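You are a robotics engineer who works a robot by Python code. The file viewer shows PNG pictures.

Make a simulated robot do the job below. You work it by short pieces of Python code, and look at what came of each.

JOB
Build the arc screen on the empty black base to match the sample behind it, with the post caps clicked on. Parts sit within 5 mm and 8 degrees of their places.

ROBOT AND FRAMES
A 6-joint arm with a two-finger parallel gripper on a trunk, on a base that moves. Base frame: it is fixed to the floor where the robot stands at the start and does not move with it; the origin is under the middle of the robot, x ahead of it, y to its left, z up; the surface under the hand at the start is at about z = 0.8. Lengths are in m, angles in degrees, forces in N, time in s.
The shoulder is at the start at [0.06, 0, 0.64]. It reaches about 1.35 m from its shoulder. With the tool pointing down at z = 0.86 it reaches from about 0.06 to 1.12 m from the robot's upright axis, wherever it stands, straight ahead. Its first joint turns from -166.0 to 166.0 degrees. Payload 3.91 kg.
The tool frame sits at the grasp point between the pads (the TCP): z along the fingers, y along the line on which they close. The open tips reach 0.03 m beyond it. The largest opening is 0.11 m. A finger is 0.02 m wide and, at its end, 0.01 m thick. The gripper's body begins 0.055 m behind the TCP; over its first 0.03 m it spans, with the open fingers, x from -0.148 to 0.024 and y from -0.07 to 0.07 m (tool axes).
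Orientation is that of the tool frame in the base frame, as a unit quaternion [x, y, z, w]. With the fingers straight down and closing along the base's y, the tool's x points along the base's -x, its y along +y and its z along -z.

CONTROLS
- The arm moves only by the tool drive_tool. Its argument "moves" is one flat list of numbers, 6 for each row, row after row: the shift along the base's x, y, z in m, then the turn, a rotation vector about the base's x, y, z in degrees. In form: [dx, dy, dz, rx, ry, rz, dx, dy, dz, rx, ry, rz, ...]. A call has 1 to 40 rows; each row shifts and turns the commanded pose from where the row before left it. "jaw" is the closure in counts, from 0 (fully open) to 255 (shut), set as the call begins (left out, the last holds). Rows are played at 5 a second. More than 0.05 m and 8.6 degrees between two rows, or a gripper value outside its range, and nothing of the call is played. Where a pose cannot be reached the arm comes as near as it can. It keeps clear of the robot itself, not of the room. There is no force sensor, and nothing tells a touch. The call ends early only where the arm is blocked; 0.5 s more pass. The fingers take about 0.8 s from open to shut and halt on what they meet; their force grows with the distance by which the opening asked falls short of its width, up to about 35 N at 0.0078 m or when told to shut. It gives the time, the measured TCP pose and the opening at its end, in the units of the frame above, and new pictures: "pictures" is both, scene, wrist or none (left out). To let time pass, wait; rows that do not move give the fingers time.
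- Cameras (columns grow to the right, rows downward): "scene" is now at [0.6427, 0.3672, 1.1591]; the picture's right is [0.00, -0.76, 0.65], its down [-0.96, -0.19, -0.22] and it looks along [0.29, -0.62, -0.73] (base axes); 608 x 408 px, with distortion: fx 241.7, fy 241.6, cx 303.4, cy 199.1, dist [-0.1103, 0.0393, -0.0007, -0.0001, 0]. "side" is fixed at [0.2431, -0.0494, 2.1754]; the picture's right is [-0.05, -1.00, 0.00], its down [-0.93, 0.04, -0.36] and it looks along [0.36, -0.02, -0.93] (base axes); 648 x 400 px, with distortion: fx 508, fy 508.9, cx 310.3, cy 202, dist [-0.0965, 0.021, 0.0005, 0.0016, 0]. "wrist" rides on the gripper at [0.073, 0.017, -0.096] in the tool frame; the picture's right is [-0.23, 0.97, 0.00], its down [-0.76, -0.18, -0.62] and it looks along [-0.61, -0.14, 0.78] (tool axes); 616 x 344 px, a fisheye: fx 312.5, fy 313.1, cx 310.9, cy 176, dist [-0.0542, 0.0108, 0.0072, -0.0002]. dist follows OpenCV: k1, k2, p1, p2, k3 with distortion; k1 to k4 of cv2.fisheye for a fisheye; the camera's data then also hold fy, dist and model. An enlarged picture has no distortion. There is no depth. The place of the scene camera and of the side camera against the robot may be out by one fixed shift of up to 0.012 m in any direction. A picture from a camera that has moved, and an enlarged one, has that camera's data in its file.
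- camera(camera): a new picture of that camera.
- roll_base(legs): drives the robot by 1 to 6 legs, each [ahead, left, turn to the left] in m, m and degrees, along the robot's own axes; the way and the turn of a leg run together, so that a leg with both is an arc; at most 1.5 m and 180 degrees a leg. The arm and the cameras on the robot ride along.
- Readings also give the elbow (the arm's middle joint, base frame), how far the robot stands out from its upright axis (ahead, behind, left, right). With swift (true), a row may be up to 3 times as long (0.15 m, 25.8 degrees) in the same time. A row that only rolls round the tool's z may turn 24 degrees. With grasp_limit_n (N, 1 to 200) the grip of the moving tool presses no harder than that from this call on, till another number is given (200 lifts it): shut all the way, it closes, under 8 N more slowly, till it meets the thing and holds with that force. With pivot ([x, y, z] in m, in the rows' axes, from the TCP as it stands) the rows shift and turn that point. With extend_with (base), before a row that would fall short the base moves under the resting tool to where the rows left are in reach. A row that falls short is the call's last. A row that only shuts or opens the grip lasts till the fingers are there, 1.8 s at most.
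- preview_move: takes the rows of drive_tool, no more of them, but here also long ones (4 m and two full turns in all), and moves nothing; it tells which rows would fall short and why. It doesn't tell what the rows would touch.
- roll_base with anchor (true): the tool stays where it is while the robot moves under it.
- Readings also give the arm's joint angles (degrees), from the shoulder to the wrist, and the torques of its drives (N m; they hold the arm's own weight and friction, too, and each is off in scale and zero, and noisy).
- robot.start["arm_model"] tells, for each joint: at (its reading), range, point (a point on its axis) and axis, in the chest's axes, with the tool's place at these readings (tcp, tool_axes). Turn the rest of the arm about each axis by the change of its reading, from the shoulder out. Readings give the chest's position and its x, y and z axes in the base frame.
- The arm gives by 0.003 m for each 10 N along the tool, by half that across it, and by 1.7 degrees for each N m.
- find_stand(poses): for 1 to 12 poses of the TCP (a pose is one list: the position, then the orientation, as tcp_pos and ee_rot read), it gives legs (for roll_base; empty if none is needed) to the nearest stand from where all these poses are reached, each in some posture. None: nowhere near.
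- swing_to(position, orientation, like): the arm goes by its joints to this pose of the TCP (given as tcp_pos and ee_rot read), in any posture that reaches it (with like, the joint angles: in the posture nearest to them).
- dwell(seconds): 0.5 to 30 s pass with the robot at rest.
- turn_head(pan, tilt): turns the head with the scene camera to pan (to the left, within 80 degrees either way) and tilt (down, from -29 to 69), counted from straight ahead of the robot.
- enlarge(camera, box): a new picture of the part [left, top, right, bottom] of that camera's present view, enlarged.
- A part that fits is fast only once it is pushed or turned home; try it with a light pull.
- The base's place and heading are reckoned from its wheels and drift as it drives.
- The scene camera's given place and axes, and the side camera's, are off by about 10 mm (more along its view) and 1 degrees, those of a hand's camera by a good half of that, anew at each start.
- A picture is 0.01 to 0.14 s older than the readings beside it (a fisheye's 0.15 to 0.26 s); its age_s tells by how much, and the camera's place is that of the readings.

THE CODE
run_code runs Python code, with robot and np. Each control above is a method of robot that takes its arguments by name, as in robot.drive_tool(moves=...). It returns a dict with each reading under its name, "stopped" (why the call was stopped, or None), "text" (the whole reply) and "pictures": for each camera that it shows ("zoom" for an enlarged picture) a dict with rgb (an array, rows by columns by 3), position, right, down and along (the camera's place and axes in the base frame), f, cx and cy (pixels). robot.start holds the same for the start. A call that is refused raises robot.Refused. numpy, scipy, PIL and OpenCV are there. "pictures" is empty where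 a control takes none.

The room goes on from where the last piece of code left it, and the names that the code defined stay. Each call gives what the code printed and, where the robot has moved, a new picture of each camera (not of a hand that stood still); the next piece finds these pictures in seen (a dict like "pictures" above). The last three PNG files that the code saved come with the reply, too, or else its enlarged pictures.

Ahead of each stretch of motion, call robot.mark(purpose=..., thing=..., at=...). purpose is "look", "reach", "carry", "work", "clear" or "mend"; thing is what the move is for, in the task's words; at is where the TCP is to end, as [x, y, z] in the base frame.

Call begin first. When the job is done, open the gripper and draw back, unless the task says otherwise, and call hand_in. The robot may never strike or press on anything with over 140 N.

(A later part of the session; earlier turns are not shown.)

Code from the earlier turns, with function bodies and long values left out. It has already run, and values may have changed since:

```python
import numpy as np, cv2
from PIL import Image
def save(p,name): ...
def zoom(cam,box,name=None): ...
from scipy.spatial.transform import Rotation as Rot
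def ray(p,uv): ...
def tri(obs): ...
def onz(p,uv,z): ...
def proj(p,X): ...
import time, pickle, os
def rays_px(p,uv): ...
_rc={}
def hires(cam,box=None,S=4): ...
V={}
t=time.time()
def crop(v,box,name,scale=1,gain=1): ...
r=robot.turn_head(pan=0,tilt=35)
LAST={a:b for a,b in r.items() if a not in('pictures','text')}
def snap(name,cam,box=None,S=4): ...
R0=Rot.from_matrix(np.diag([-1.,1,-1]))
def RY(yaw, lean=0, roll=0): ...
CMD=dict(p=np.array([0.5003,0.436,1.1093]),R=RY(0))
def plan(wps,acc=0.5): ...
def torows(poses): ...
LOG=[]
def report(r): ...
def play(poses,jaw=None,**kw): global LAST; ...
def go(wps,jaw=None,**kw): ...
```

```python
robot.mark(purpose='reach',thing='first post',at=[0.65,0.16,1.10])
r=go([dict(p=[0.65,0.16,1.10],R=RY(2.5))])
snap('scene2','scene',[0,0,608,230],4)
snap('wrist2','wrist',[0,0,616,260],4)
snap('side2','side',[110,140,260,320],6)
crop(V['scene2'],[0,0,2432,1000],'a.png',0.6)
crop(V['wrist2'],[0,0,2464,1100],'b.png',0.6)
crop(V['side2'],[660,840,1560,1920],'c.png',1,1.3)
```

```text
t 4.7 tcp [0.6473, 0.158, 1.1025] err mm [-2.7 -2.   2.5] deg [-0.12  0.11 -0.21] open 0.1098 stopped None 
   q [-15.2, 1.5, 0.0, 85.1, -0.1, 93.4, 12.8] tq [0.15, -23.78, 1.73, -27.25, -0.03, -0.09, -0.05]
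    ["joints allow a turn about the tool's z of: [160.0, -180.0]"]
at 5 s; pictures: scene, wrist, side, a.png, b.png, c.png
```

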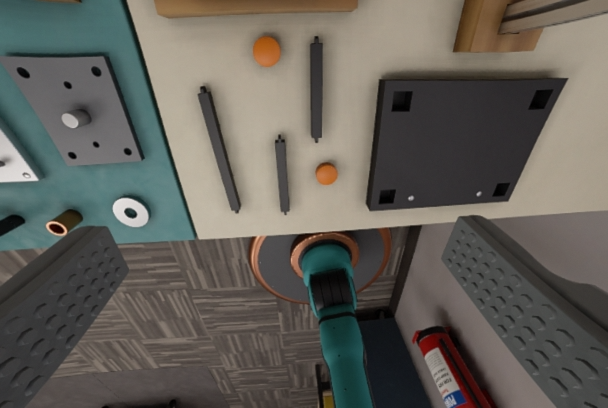

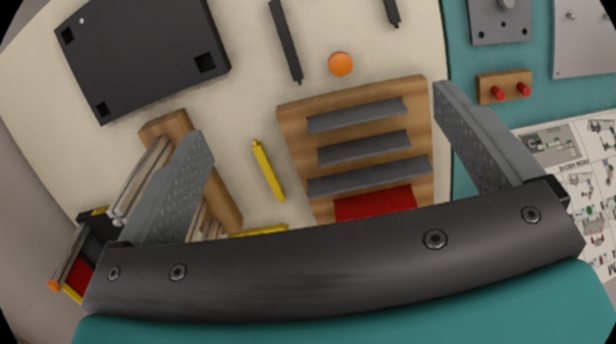

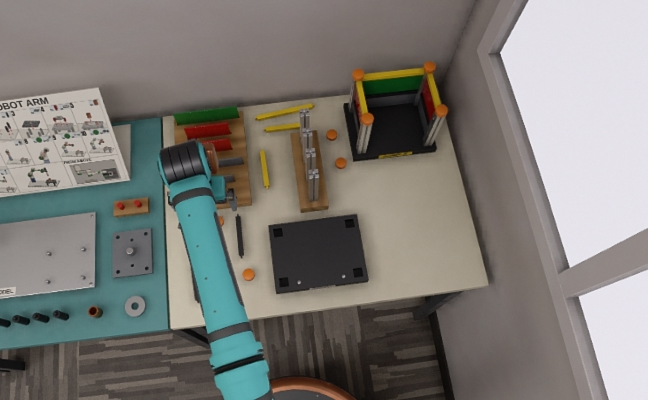

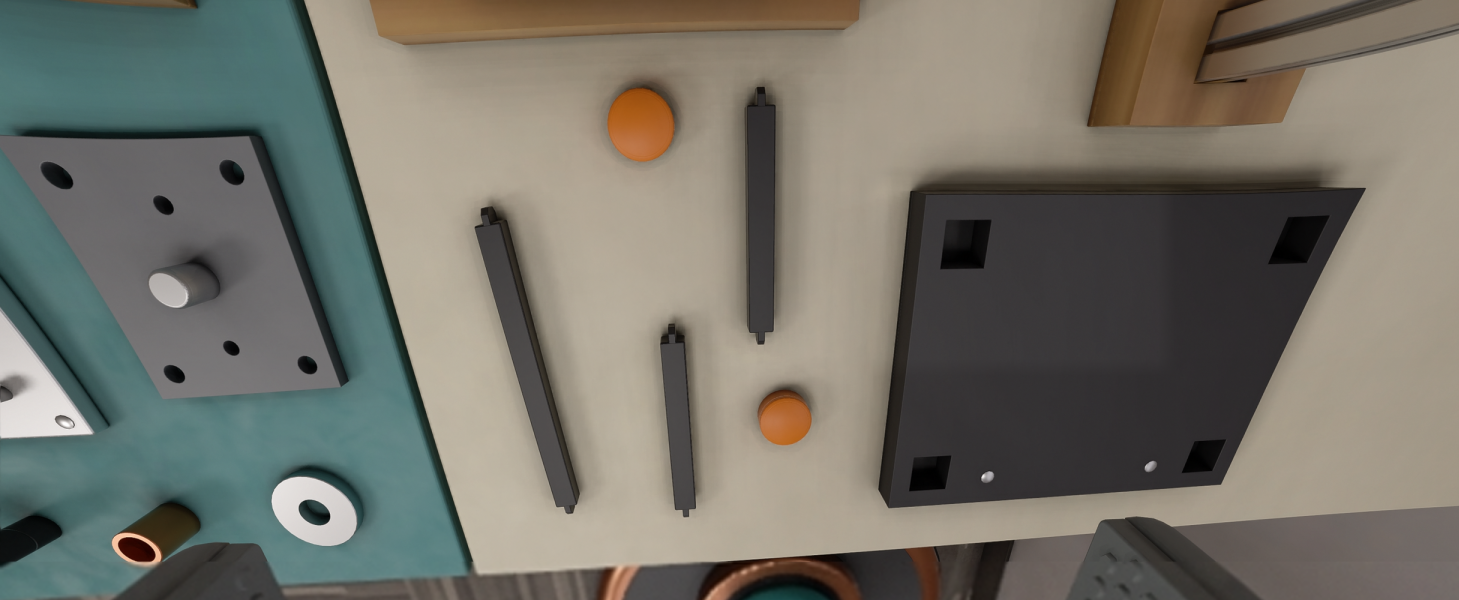

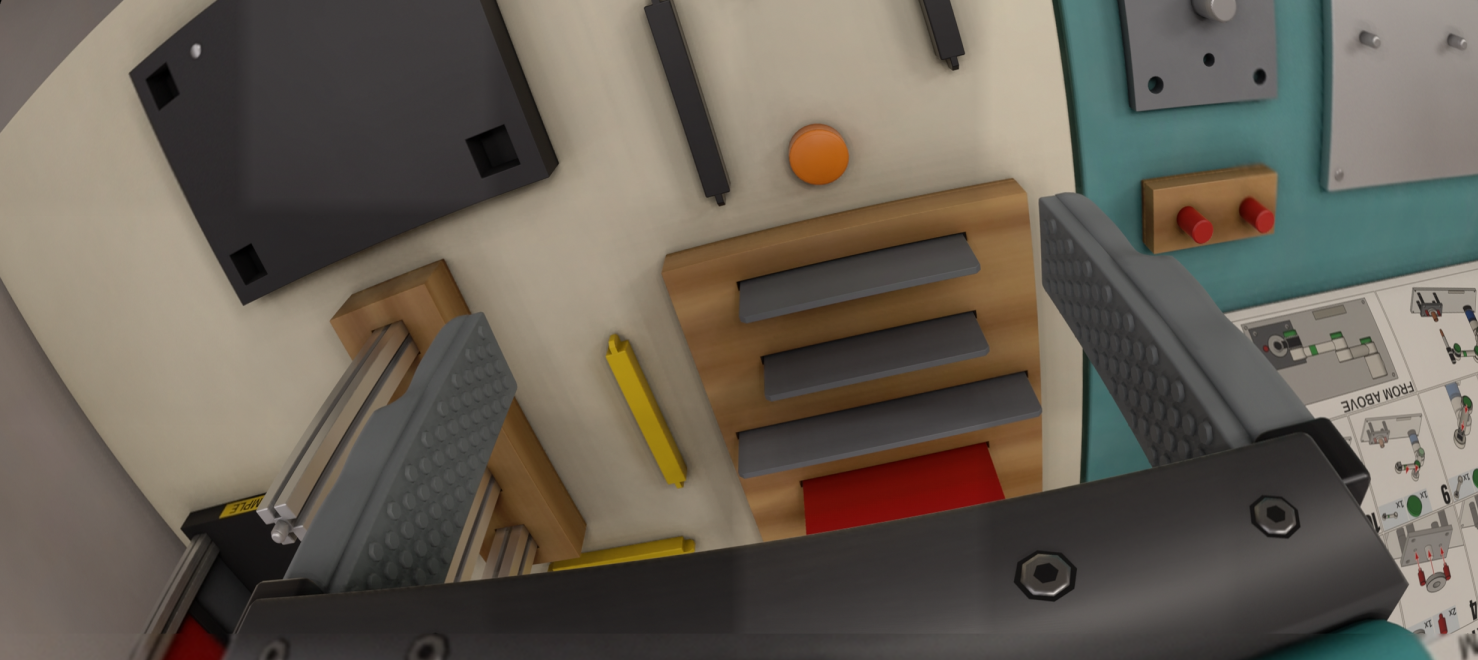

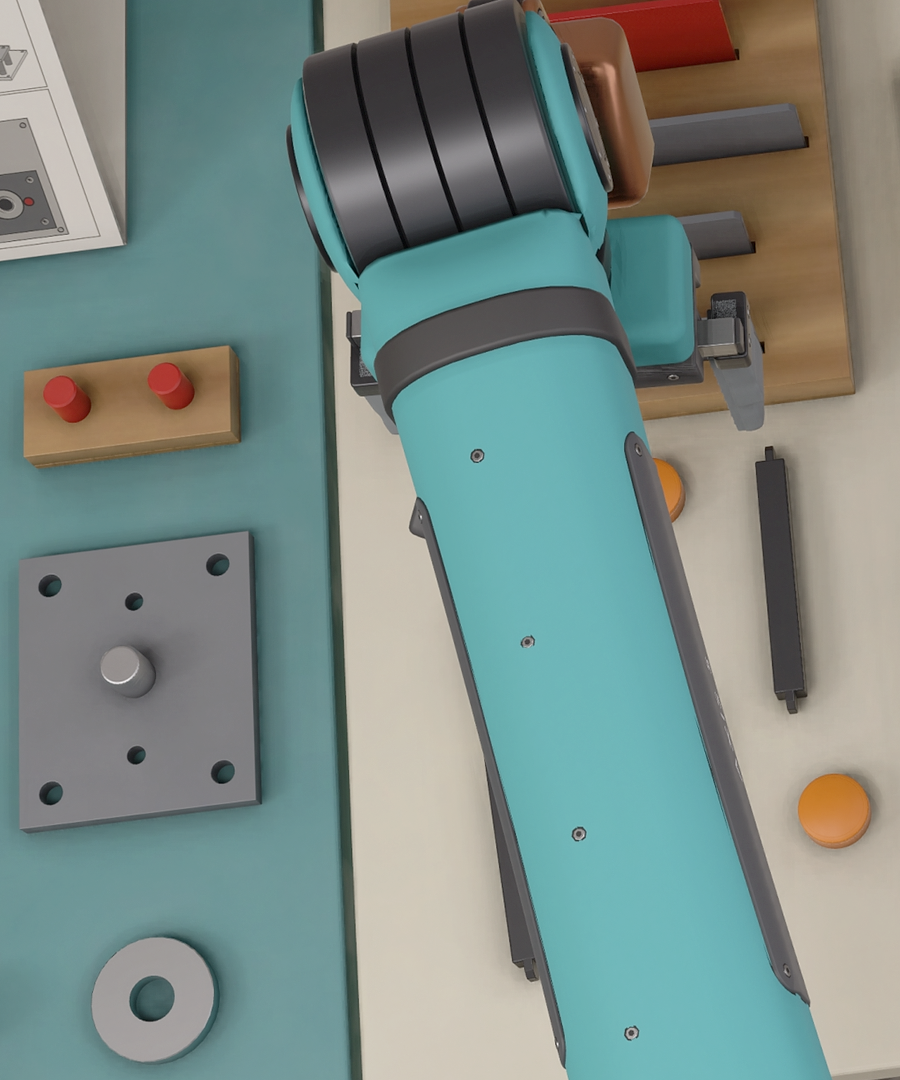

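```python
AM=robot.start['arm_model']
def fk(q,read=None):
    read=read or LAST
    T=np.eye(4)
    for i in range(7):
        ax=np.array(AM['axis'][i])
        if np.linalg.norm(ax)<.5: continue
        ax=ax/np.linalg.norm(ax);pt=np.array(AM['point'][i])
        Rm=Rot.from_rotvec(ax*np.radians(q[i]-AM['at'][i])).as_matrix()
        M=np.eye(4);M[:3,:3]=Rm;M[:3,3]=pt-Rm@pt;T=T@M
    C=np.array(read['chest axes']).T
    p=T[:3,:3]@AM['tcp']+T[:3,3]
    return np.array(read['chest position'])+C@p, C@T[:3,:3]@np.array(AM['tool_axes']).T
def camR(p):
    return Rot.from_matrix(np.array([p['right'],p['down'],p['along']]).T)
for k,v in V.items():
    if v['cam']=='side': continue
    rd=v['read'];Rt=Rot.from_quat(rd['ee_rot'])
    print(k,'cam in tool',Rt.inv().apply(v['position']-np.array(rd['tcp_pos'])),(Rt.inv()*camR(v)).as_rotvec(degrees=True),'fk',fk(rd['joint angles'],rd)[0]-rd['tcp_pos'],rd['head pan, tilt'],rd['chest position'],rd['robot x, y, heading'])
print(r['text'])
print(robot.preview_move(moves=[0,0,0,0,0,0]))
```

```text
scene0 cam in tool [-0.1424 -0.0688 -0.05  ] [ 44.6115  19.0603 -91.122 ] fk [-0.003  -0.0014  0.001 ] [-40.5, -16.8] [0.0619, 0.0016, 0.6383] [0.0008, 0.0019, 0.2]
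wrist0 cam in tool [ 0.0737  0.0158 -0.0943] [-27.4313 -34.455   98.7346] fk [-0.003  -0.0014  0.001 ] [-40.5, -16.8] [0.0619, 0.0016, 0.6383] [0.0008, 0.0019, 0.2]
scene1 cam in tool [-0.0481 -0.0085 -0.0161] [-20.3347  26.3969 -86.7069] fk [-0.0033 -0.0016  0.0017] [-4.0, 29.9] [0.0619, 0.0016, 0.6383] [0.0008, 0.0019, 0.2]
scene2 cam in tool [-0.0488 -0.0074 -0.0165] [-20.3141  26.4305 -86.7306] fk [-0.0032 -0.0008  0.0022] [-4.0, 29.9] [0.0614, 0.0004, 0.6392] [0.0008, 0.0019, 0.2]
wrist2 cam in tool [ 0.0718  0.0183 -0.0955] [-27.2164 -34.6502  98.6681] fk [-0.0032 -0.0008  0.0022] [-4.0, 29.9] [0.0614, 0.0004, 0.6392] [0.0008, 0.0019, 0.2]
time_s: 4.7
tcp_pos: [0.6473, 0.158, 1.1025]
ee_rot: [-0.02, 1.0, -0.001, -0.001]
opening: 0.1098
joint angles: [-15.2, 1.5, 0.0, 85.1, -0.1, 93.4, 12.8]
joint torques: [0.15, -23.78, 1.73, -27.25, -0.03, -0.09, -0.05]
elbow: [0.119, 0.015, 1.231]
joints allow a turn about the tool's z of: [160.0, -180.0]
robot x, y, heading: [0.0008, 0.0019, 0.2]
stands out: [0.76, 0.305, 0.305, 0.305]
chest position: [0.0614, 0.0004, 0.6392]
chest axes: [[1.0, 0.0, -0.003], [0.0, 1.0, -0.0006], [0.003, 0.0006, 1.0]]
head pan, tilt: [-4.0, 29.9]
{'stopped': None, 'text': 'every row is in reach', 'every row is in reach': '', 'pictures': {}}
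at 5 s; pictures: scene, wrist, side
```

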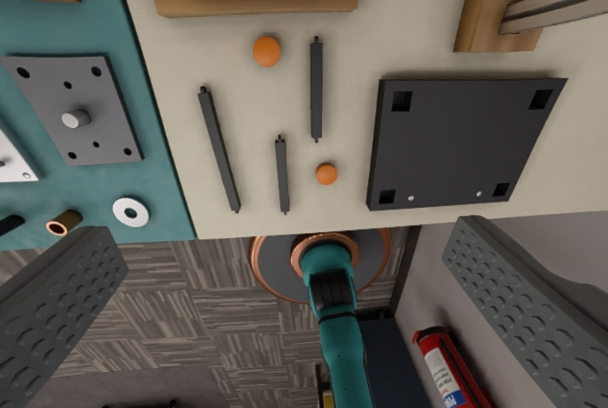

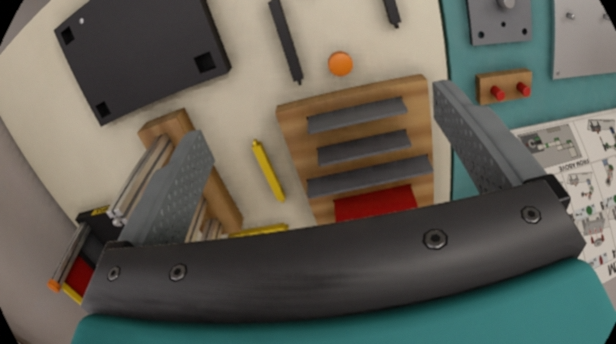

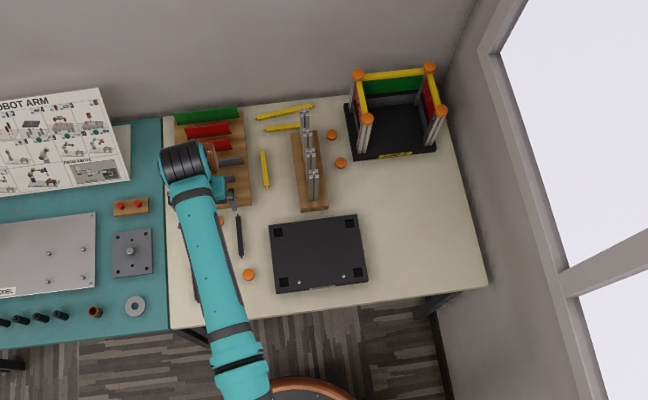

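```python
robot.mark(purpose='reach',thing='first post',at=[0.765,-0.083,1.09])
r=go([dict(p=[0.765,-0.083,1.09],R=RY(5))])
snap('scene3','scene',[0,0,608,260],4)
snap('wrist3','wrist',[0,0,616,260],4)
snap('side3','side',[250,90,380,230],6)
crop(V['scene3'],[0,0,2432,1040],'a.png',0.6)
crop(V['wrist3'],[0,0,2464,1100],'b.png',0.6)
crop(V['side3'],[1500,540,2280,1380],'c.png',1,1.3)
```

```text
t 7.7 tcp [0.7629, -0.0856, 1.0891] err mm [-2.1 -2.6 -0.9] deg [-0.12  0.11 -0.19] open 0.1098 stopped None 
   q [6.9, 11.3, 0.0, 74.4, -0.3, 94.1, -11.8] tq [0.11, -34.13, 2.04, -27.21, 0.0, -0.18, -0.06]
at 8 s; pictures: scene, wrist, side, a.png, b.png, c.png
```

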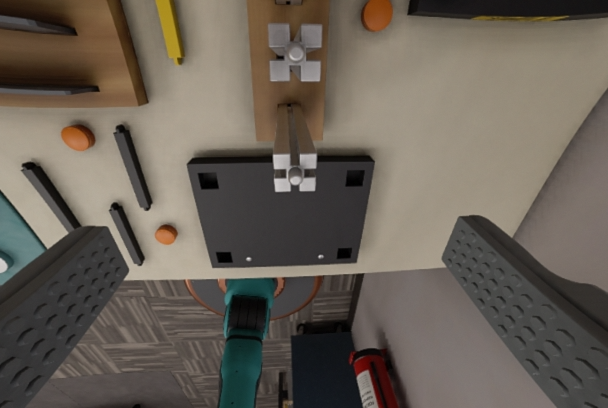

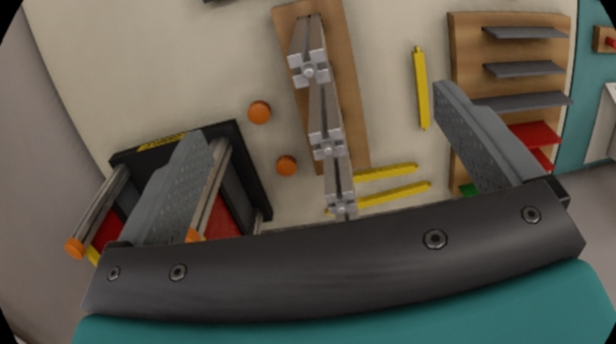

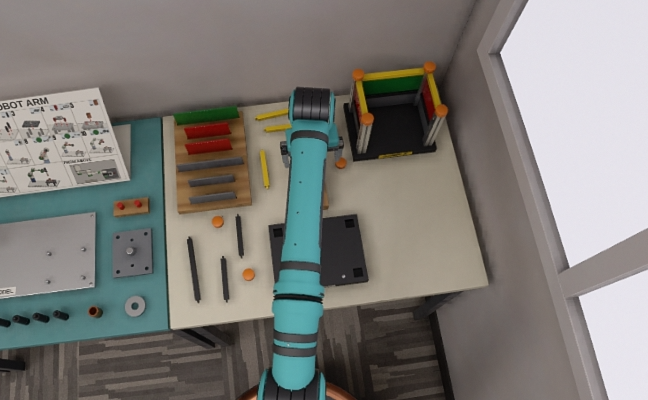

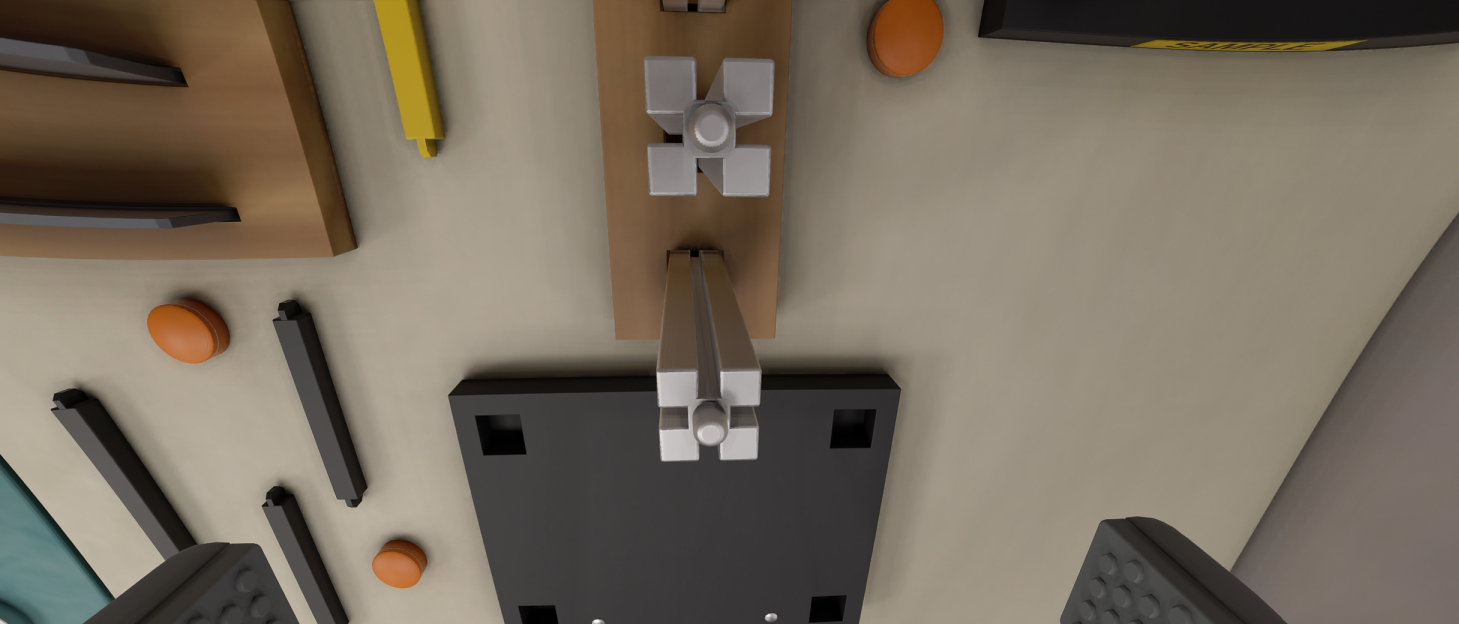

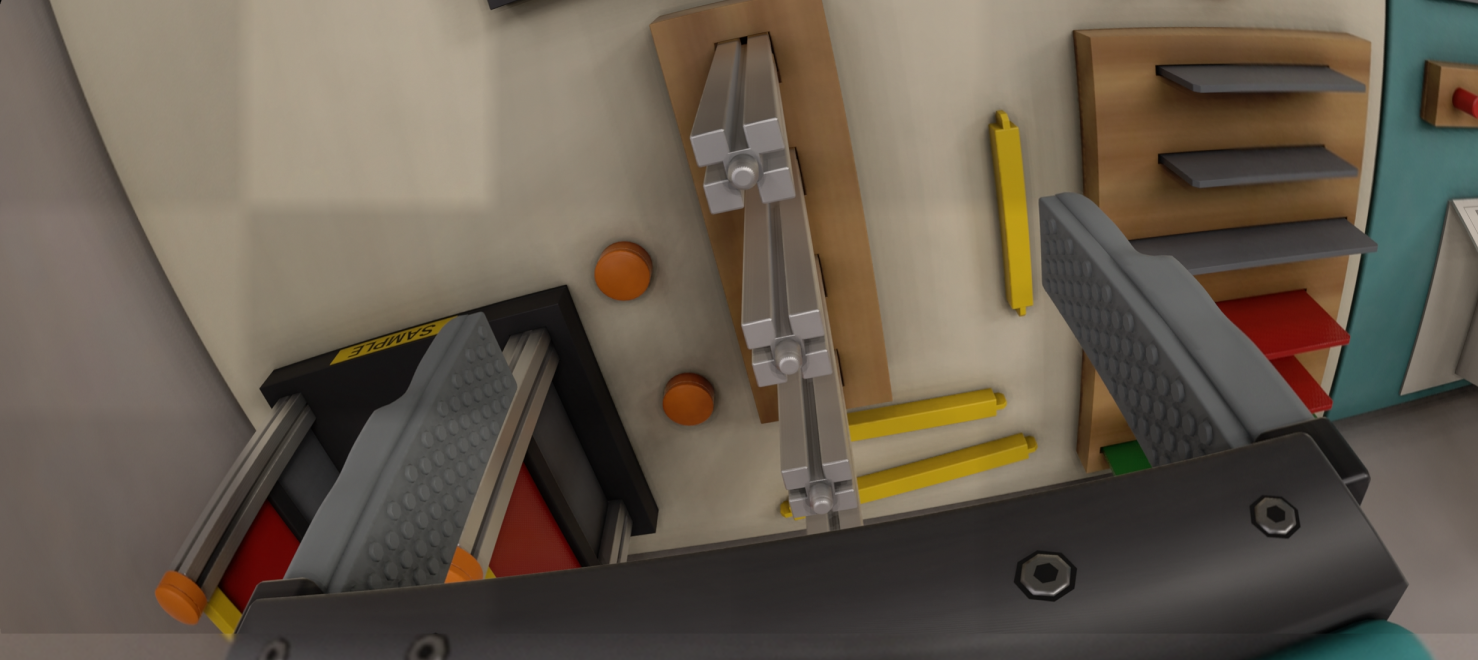

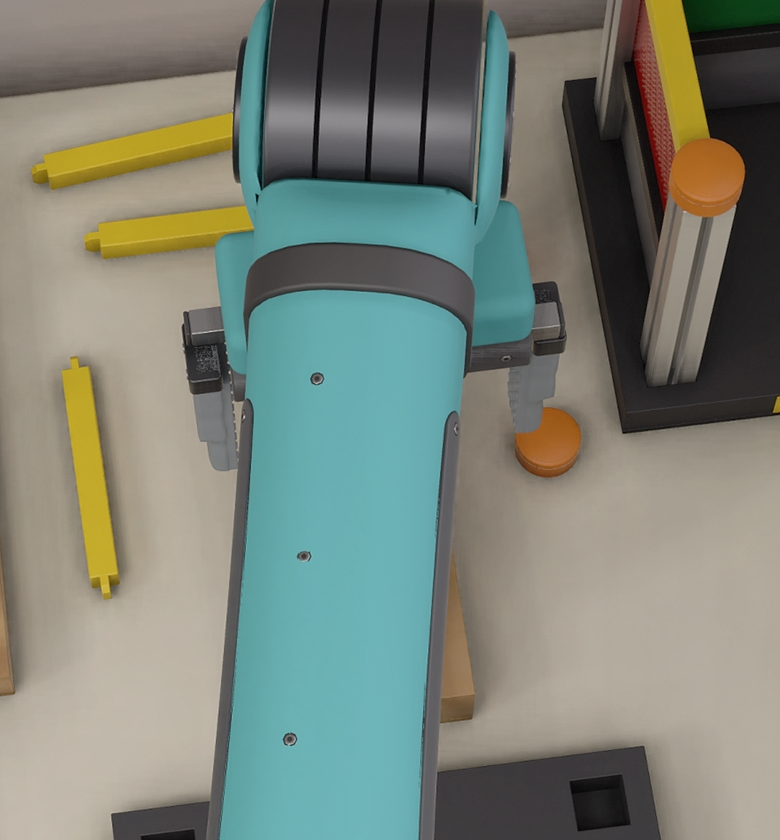

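```python
from scipy.optimize import least_squares
def H(pts,s,off=(0,0)): return {k:((np.array(v,float)+.5)/s-.5+off) for k,v in pts.items()}
OBS={
'side0':H(dict(Bbl=(427.5,632),Bbr=(746.5,592),Bfr=(788,830),Bfl=(456,875),pinL=(538,837),pinR=(698,816),P1=(591,441),P2=(579,365),P3=(568,291),P4=(557,219),C1=(245,618),C2=(356,808),C3=(688,406),C4=(656,304),S1=(784,246),S2=(1051,216),S3=(751,87),S4=(1008,61),Tfl=(75,1004),Tfr=(1220,848)),.6,(900,300)),
'scene0':H(dict(Bbl=(646,481),Bbr=(776,480),Bfr=(791.5,627),Bfl=(660,681),pinL=(702,645),pinR=(765,621),P1=(874,398),P2=(863,339),P3=(852,284),P4=(841,233),C1=(516,440),C2=(591,626),S1=(903,309),S2=(945,340),S3=(881,211),S4=(926,259),Tfr=(873,617)),.5),
'wrist0':H(dict(Bfr=(48,304),Bbr=(139,425),Bbl=(263,383),pinL=(129,263),pinR=(78,301),C2=(242,241)),.5),
'scene2':H(dict(Bbl=(925,193),Bbr=(1365,188),Bfr=(1221,484),Bfl=(889,507),pinL=(987,477),pinR=(1150,466),C1=(640,125),C2=(785,421),Tfl=(477,573)),.6),
'wrist2':H(dict(Bfr=(130,74),Bbr=(243,304),Bbl=(548,177),pinR=(196,50),C1=(819,156),P1=(279,537)),.6),
'scene3':H(dict(Bbl=(449,396),Bbr=(900,390),pinL=(598,623),pinR=(771,617),P1=(710,431),P2=(711,125),C1=(184,333),C2=(398,567),C3=(907,36)),.6),
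'wrist3':H(dict(P1=(742,176),P2=(788,361),P3=(820,503),C3=(622,273),C4=(688,401),S2=(177,601)),.6),
}
FOBS={'wrist2':H({(1,-1):(483,313),(-1,-1):(517,386),(1,1):(1040,198),(-1,1):(1043,287)},.6),
      'scene1':H({(-1,1):(229,478),(1,1):(271,565),(-1,-1):(963,458),(1,-1):(927,543)},.7)}
def T6(x):
    T=np.eye(4);T[:3,:3]=Rot.from_rotvec(np.array(x[3:6])).as_matrix();T[:3,3]=x[:3];return T
def TpR(p,R):
    T=np.eye(4);T[:3,:3]=R.as_matrix();T[:3,3]=p;return T
def Tcam(v): return TpR(v['position'],camR(v))
def projT(v,T,X):
    return proj(dict(v,position=T[:3,3],right=T[:3,0],down=T[:3,1],along=T[:3,2]),X)
def Ttool(v): return TpR(v['read']['tcp_pos'],Rot.from_quat(v['read']['ee_rot']))
NOM={'wrist':np.linalg.inv(Ttool(V['wrist0']))@Tcam(V['wrist0']),'sceneA':np.linalg.inv(Ttool(V['scene0']))@Tcam(V['scene0']),'sceneB':np.linalg.inv(Ttool(V['scene2']))@Tcam(V['scene2']),'side':Tcam(V['side0'])}
NOM['wrist'][:3,3]=[0.073,0.017,-0.096]
VM={'side0':('side',None),'scene0':('sceneA',0),'wrist0':('wrist',0),'scene1':('sceneB',0),'scene2':('sceneB',2),'wrist2':('wrist',2),'scene3':('sceneB',3),'wrist3':('wrist',3)}
STOP={0:TpR(*V['wrist0']['cmd']),2:TpR(*V['wrist2']['cmd']),3:TpR(*V['wrist3']['cmd'])}
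def camT(P,name):
    m,s=VM[name];T=NOM[m]@T6(P['m_'+m])
    if s is None: return T
    return toolT(P,s)@T
def toolT(P,s):
    T=STOP[s].copy();e=P['e_%s'%s];T[:3,3]+=e[:3];T[:3,:3]=Rot.from_rotvec(e[3:]).as_matrix()@T[:3,:3];return T
def solve(P,keys,fun,**kw):
    sz=[np.size(P[k]) for k in keys];x0=np.concatenate([np.ravel(P[k]) for k in keys])
    def un(x):
        Q=dict(P);i=0
        for k,n in zip(keys,sz): Q[k]=x[i:i+n];i+=n
        return Q
    s=least_squares(lambda x:fun(un(x)),x0,x_scale=1e-3,**kw)
    return un(s.x),s
P={'m_'+m:np.zeros(6) for m in NOM};P.update({'e_%d'%s:np.zeros(6) for s in STOP});P['fing']=np.array([0.009,0.03,0.055])
names=sorted({k for o in OBS.values() for k in o})
for n in names: P['X'+n]=tri([(V[v],OBS[v][n]) for v in OBS if n in OBS[v]])[0]
d=np.radians(1)
def fpt(P):
    r=[]
    for v,o in OBS.items():
        r.append((projT(V[v],camT(P,v),[P['X'+n] for n in o])-np.array(list(o.values()))).ravel()/2)
    for v,o in FOBS.items():
        f=P['fing'];m=VM[v][0]
        r.append((projT(V[v],NOM[m]@T6(P['m_'+m]),[[a*f[0],b*f[2],f[1]] for a,b in o])-np.array(list(o.values()))).ravel()/3)
    for m in NOM: r.append(P['m_'+m]/np.array([.015]*3+[1.2*d]*3))
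    for s in STOP: r.append(P['e_%d'%s]/np.array([.0007]*3+[.15*d]*3))
    r.append((P['fing']-[0.009,0.03,0.055])/[.002,.001,.0005])
    return np.concatenate(r)
P,s=solve(P,list(P),fpt,loss='soft_l1')
for k in P: print(k,P[k] if k[0] not in 'me' else (P[k][:3]*1000,np.degrees(P[k][3:])))
for v,o in OBS.items(): print(v,dict(zip(o,np.linalg.norm(projT(V[v],camT(P,v),[P['X'+n] for n in o])-np.array(list(o.values())),axis=1).round(1).tolist())))
print(s.fun[-61:-45].round(1))
```

```text
m_wrist (array([-2.5448,  4.8601,  5.076 ]), array([-0.0448, -0.1744, -0.2574]))
m_sceneA (array([-10.4172,   6.9306, -14.6811]), array([-0.4599,  0.1014, -0.9116]))
m_sceneB (array([ -7.2446,   3.6179, -12.9611]), array([-0.4367,  0.3915, -0.7184]))
m_side (array([ 4.8098, 12.0894, 21.1948]), array([-0.194 ,  0.0442,  0.1743]))
e_0 (array([ 0.131 ,  0.0955, -0.1055]), array([ 0.0541, -0.023 ,  0.0343]))
e_2 (array([-0.3973, -0.2072,  0.6058]), array([-0.0846,  0.0626, -0.1169]))
e_3 (array([ 0.2395,  0.1151, -0.3618]), array([-0.0317, -0.0363,  0.0475]))
fing [0.0092 0.03   0.0552]
XBbl [0.6893 0.0407 0.8231]
XBbr [ 0.71   -0.2064  0.8227]
XBfl [0.5017 0.0236 0.822 ]
XBfr [ 0.5232 -0.222   0.8227]
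XC1 [0.7112 0.1833 0.8117]
XC2 [0.5566 0.0976 0.8102]
XC3 [ 0.8747 -0.1731  0.8142]
XC4 [ 0.9717 -0.1533  0.8089]
XP1 [ 0.7617 -0.0871  1.0019]
XP2 [ 0.8216 -0.0821  1.0006]
XP3 [ 0.8802 -0.0769  1.0016]
XP4 [ 0.9397 -0.0719  1.0011]
XS1 [ 0.908  -0.2344  1.0037]
XS2 [ 0.9246 -0.4323  1.0035]
XS3 [ 1.0465 -0.2221  1.0039]
XS4 [ 1.0622 -0.4198  1.0037]
XTfl [0.4231 0.3082 0.795 ]
XTfr [ 0.4967 -0.551   0.7977]
XpinL [ 0.5265 -0.0376  0.8237]
XpinR [ 0.5368 -0.1566  0.8235]
side0 {'Bbl': 0.5, 'Bbr': 0.5, 'Bfr': 0.9, 'Bfl': 0.6, 'pinL': 0.1, 'pinR': 1.0, 'P1': 1.0, 'P2': 0.7, 'P3': 0.6, 'P4': 1.0, 'C1': 0.5, 'C2': 2.1, 'C3': 0.9, 'C4': 0.3, 'S1': 0.8, 'S2': 1.6, 'S3': 0.2, 'S4': 0.3, 'Tfl': 0.1, 'Tfr': 0.3}
scene0 {'Bbl': 2.5, 'Bbr': 1.1, 'Bfr': 1.0, 'Bfl': 1.1, 'pinL': 0.4, 'pinR': 1.8, 'P1': 0.8, 'P2': 2.8, 'P3': 0.1, 'P4': 1.3, 'C1': 1.1, 'C2': 1.3, 'S1': 1.2, 'S2': 0.2, 'S3': 0.2, 'S4': 0.5, 'Tfr': 0.6}
wrist0 {'Bfr': 0.2, 'Bbr': 0.6, 'Bbl': 1.3, 'pinL': 0.6, 'pinR': 0.7, 'C2': 2.1}
scene2 {'Bbl': 3.2, 'Bbr': 1.1, 'Bfr': 1.4, 'Bfl': 1.0, 'pinL': 0.7, 'pinR': 0.8, 'C1': 0.5, 'C2': 1.2, 'Tfl': 0.1}
wrist2 {'Bfr': 2.3, 'Bbr': 0.8, 'Bbl': 3.0, 'pinR': 0.5, 'C1': 2.1, 'P1': 1.9}
scene3 {'Bbl': 2.5, 'Bbr': 0.8, 'pinL': 0.5, 'pinR': 1.1, 'P1': 1.1, 'P2': 1.0, 'C1': 0.9, 'C2': 0.1, 'C3': 1.2}
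wrist3 {'P1': 1.3, 'P2': 2.3, 'P3': 0.2, 'C3': 1.1, 'C4': 0.2, 'S2': 1.2}
[ 0.6 -0.1  0.3 -0.8  0.1  1.8  0.1 -1.  -0.5 -0.3  1.2  1.3  0.4 -0.4  0.3  0.2]
at 8 s; pictures: none, as the robot has not moved
```

```python
def around(vn,X,rad,T=None,gain=1.3,out=420):
    v=V[vn];T=camT(P,vn) if T is None else T
    u=projT(v,T,X)[0];R=int(rad*v['f']/np.linalg.norm(np.array(X)-T[:3,3]))
    M=np.array([[out/(2*R),0,-(u[0]-R)*out/(2*R)],[0,out/(2*R),-(u[1]-R)*out/(2*R)]])
    im=cv2.warpAffine(v['rgb'],M,(out,out),flags=cv2.INTER_CUBIC)
    return (255*(im/255.)**(1/gain)).astype(np.uint8)
def sheet(ims,name,n=3):
    while len(ims)%n: ims.append(ims[0]*0)
    Image.fromarray(np.vstack([np.hstack(ims[i:i+n]) for i in range(0,len(ims),n)])).save(name)
def onzT(vn,uv,z):
    T=camT(P,vn);dd=rays_px(V[vn],uv)@T[:3,:3].T
    return T[:3,3]+dd*((z-T[2,3])/dd[:,2])[:,None]
def h6(uv,s=.6,off=(0,0)): return (np.array(uv,float)+.5)/s-.5+off
e1=onzT('scene2',h6([(761,105),(761,332),(673,342),(685,510),(491,224),(567,506)]),0.812);print(e1)
e2=onzT('side0',h6([(406,364),(423,491),(420,287),(540,272),(388,245),(586,202)],off=(900,300)),0.812);print(e2)
sheet([around('scene0',e1[1],.022,gain=2),around('scene0',e1[2],.022,gain=2),around('scene3',e1[0],.022,gain=2),around('scene0',e2[1],.022),around('wrist3',e2[0],.022),around('wrist3',e2[2],.022)],'a.png')
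sheet([around('scene0',P['XP1'],.03),around('wrist3',P['XP1'],.025),around('scene3',P['XP2'],.022),around('scene0',P['XS1'],.035),around('scene0',P['XC2'],.025),around('scene3',P['XC1'],.025)],'b.png')
sheet([around('scene2',[.668,.012,.822],.03,gain=2.2),around('scene3',[.668,.012,.822],.03,gain=2.2),around('wrist2',[.668,.012,.822],.03,gain=2.2),around('scene3',[.762,-.087,.83],.03),around('wrist3',[.762,-.087,.83],.03),around('scene0',[.762,-.087,.83],.035)],'c.png')
```

```text
[[0.7229 0.126  0.812 ]
 [0.6113 0.117  0.812 ]
 [0.6039 0.166  0.812 ]
 [0.4917 0.1571 0.812 ]
 [0.6636 0.2592 0.812 ]
 [0.4939 0.2334 0.812 ]]
[[ 0.9246  0.0548  0.812 ]
 [ 0.8112  0.0427  0.812 ]
 [ 0.9957  0.0422  0.812 ]
 [ 1.0049 -0.0583  0.812 ]
 [ 1.0374  0.0686  0.812 ]
 [ 1.0709 -0.1001  0.812 ]]
at 8 s; pictures: a.png, b.png, c.png
```

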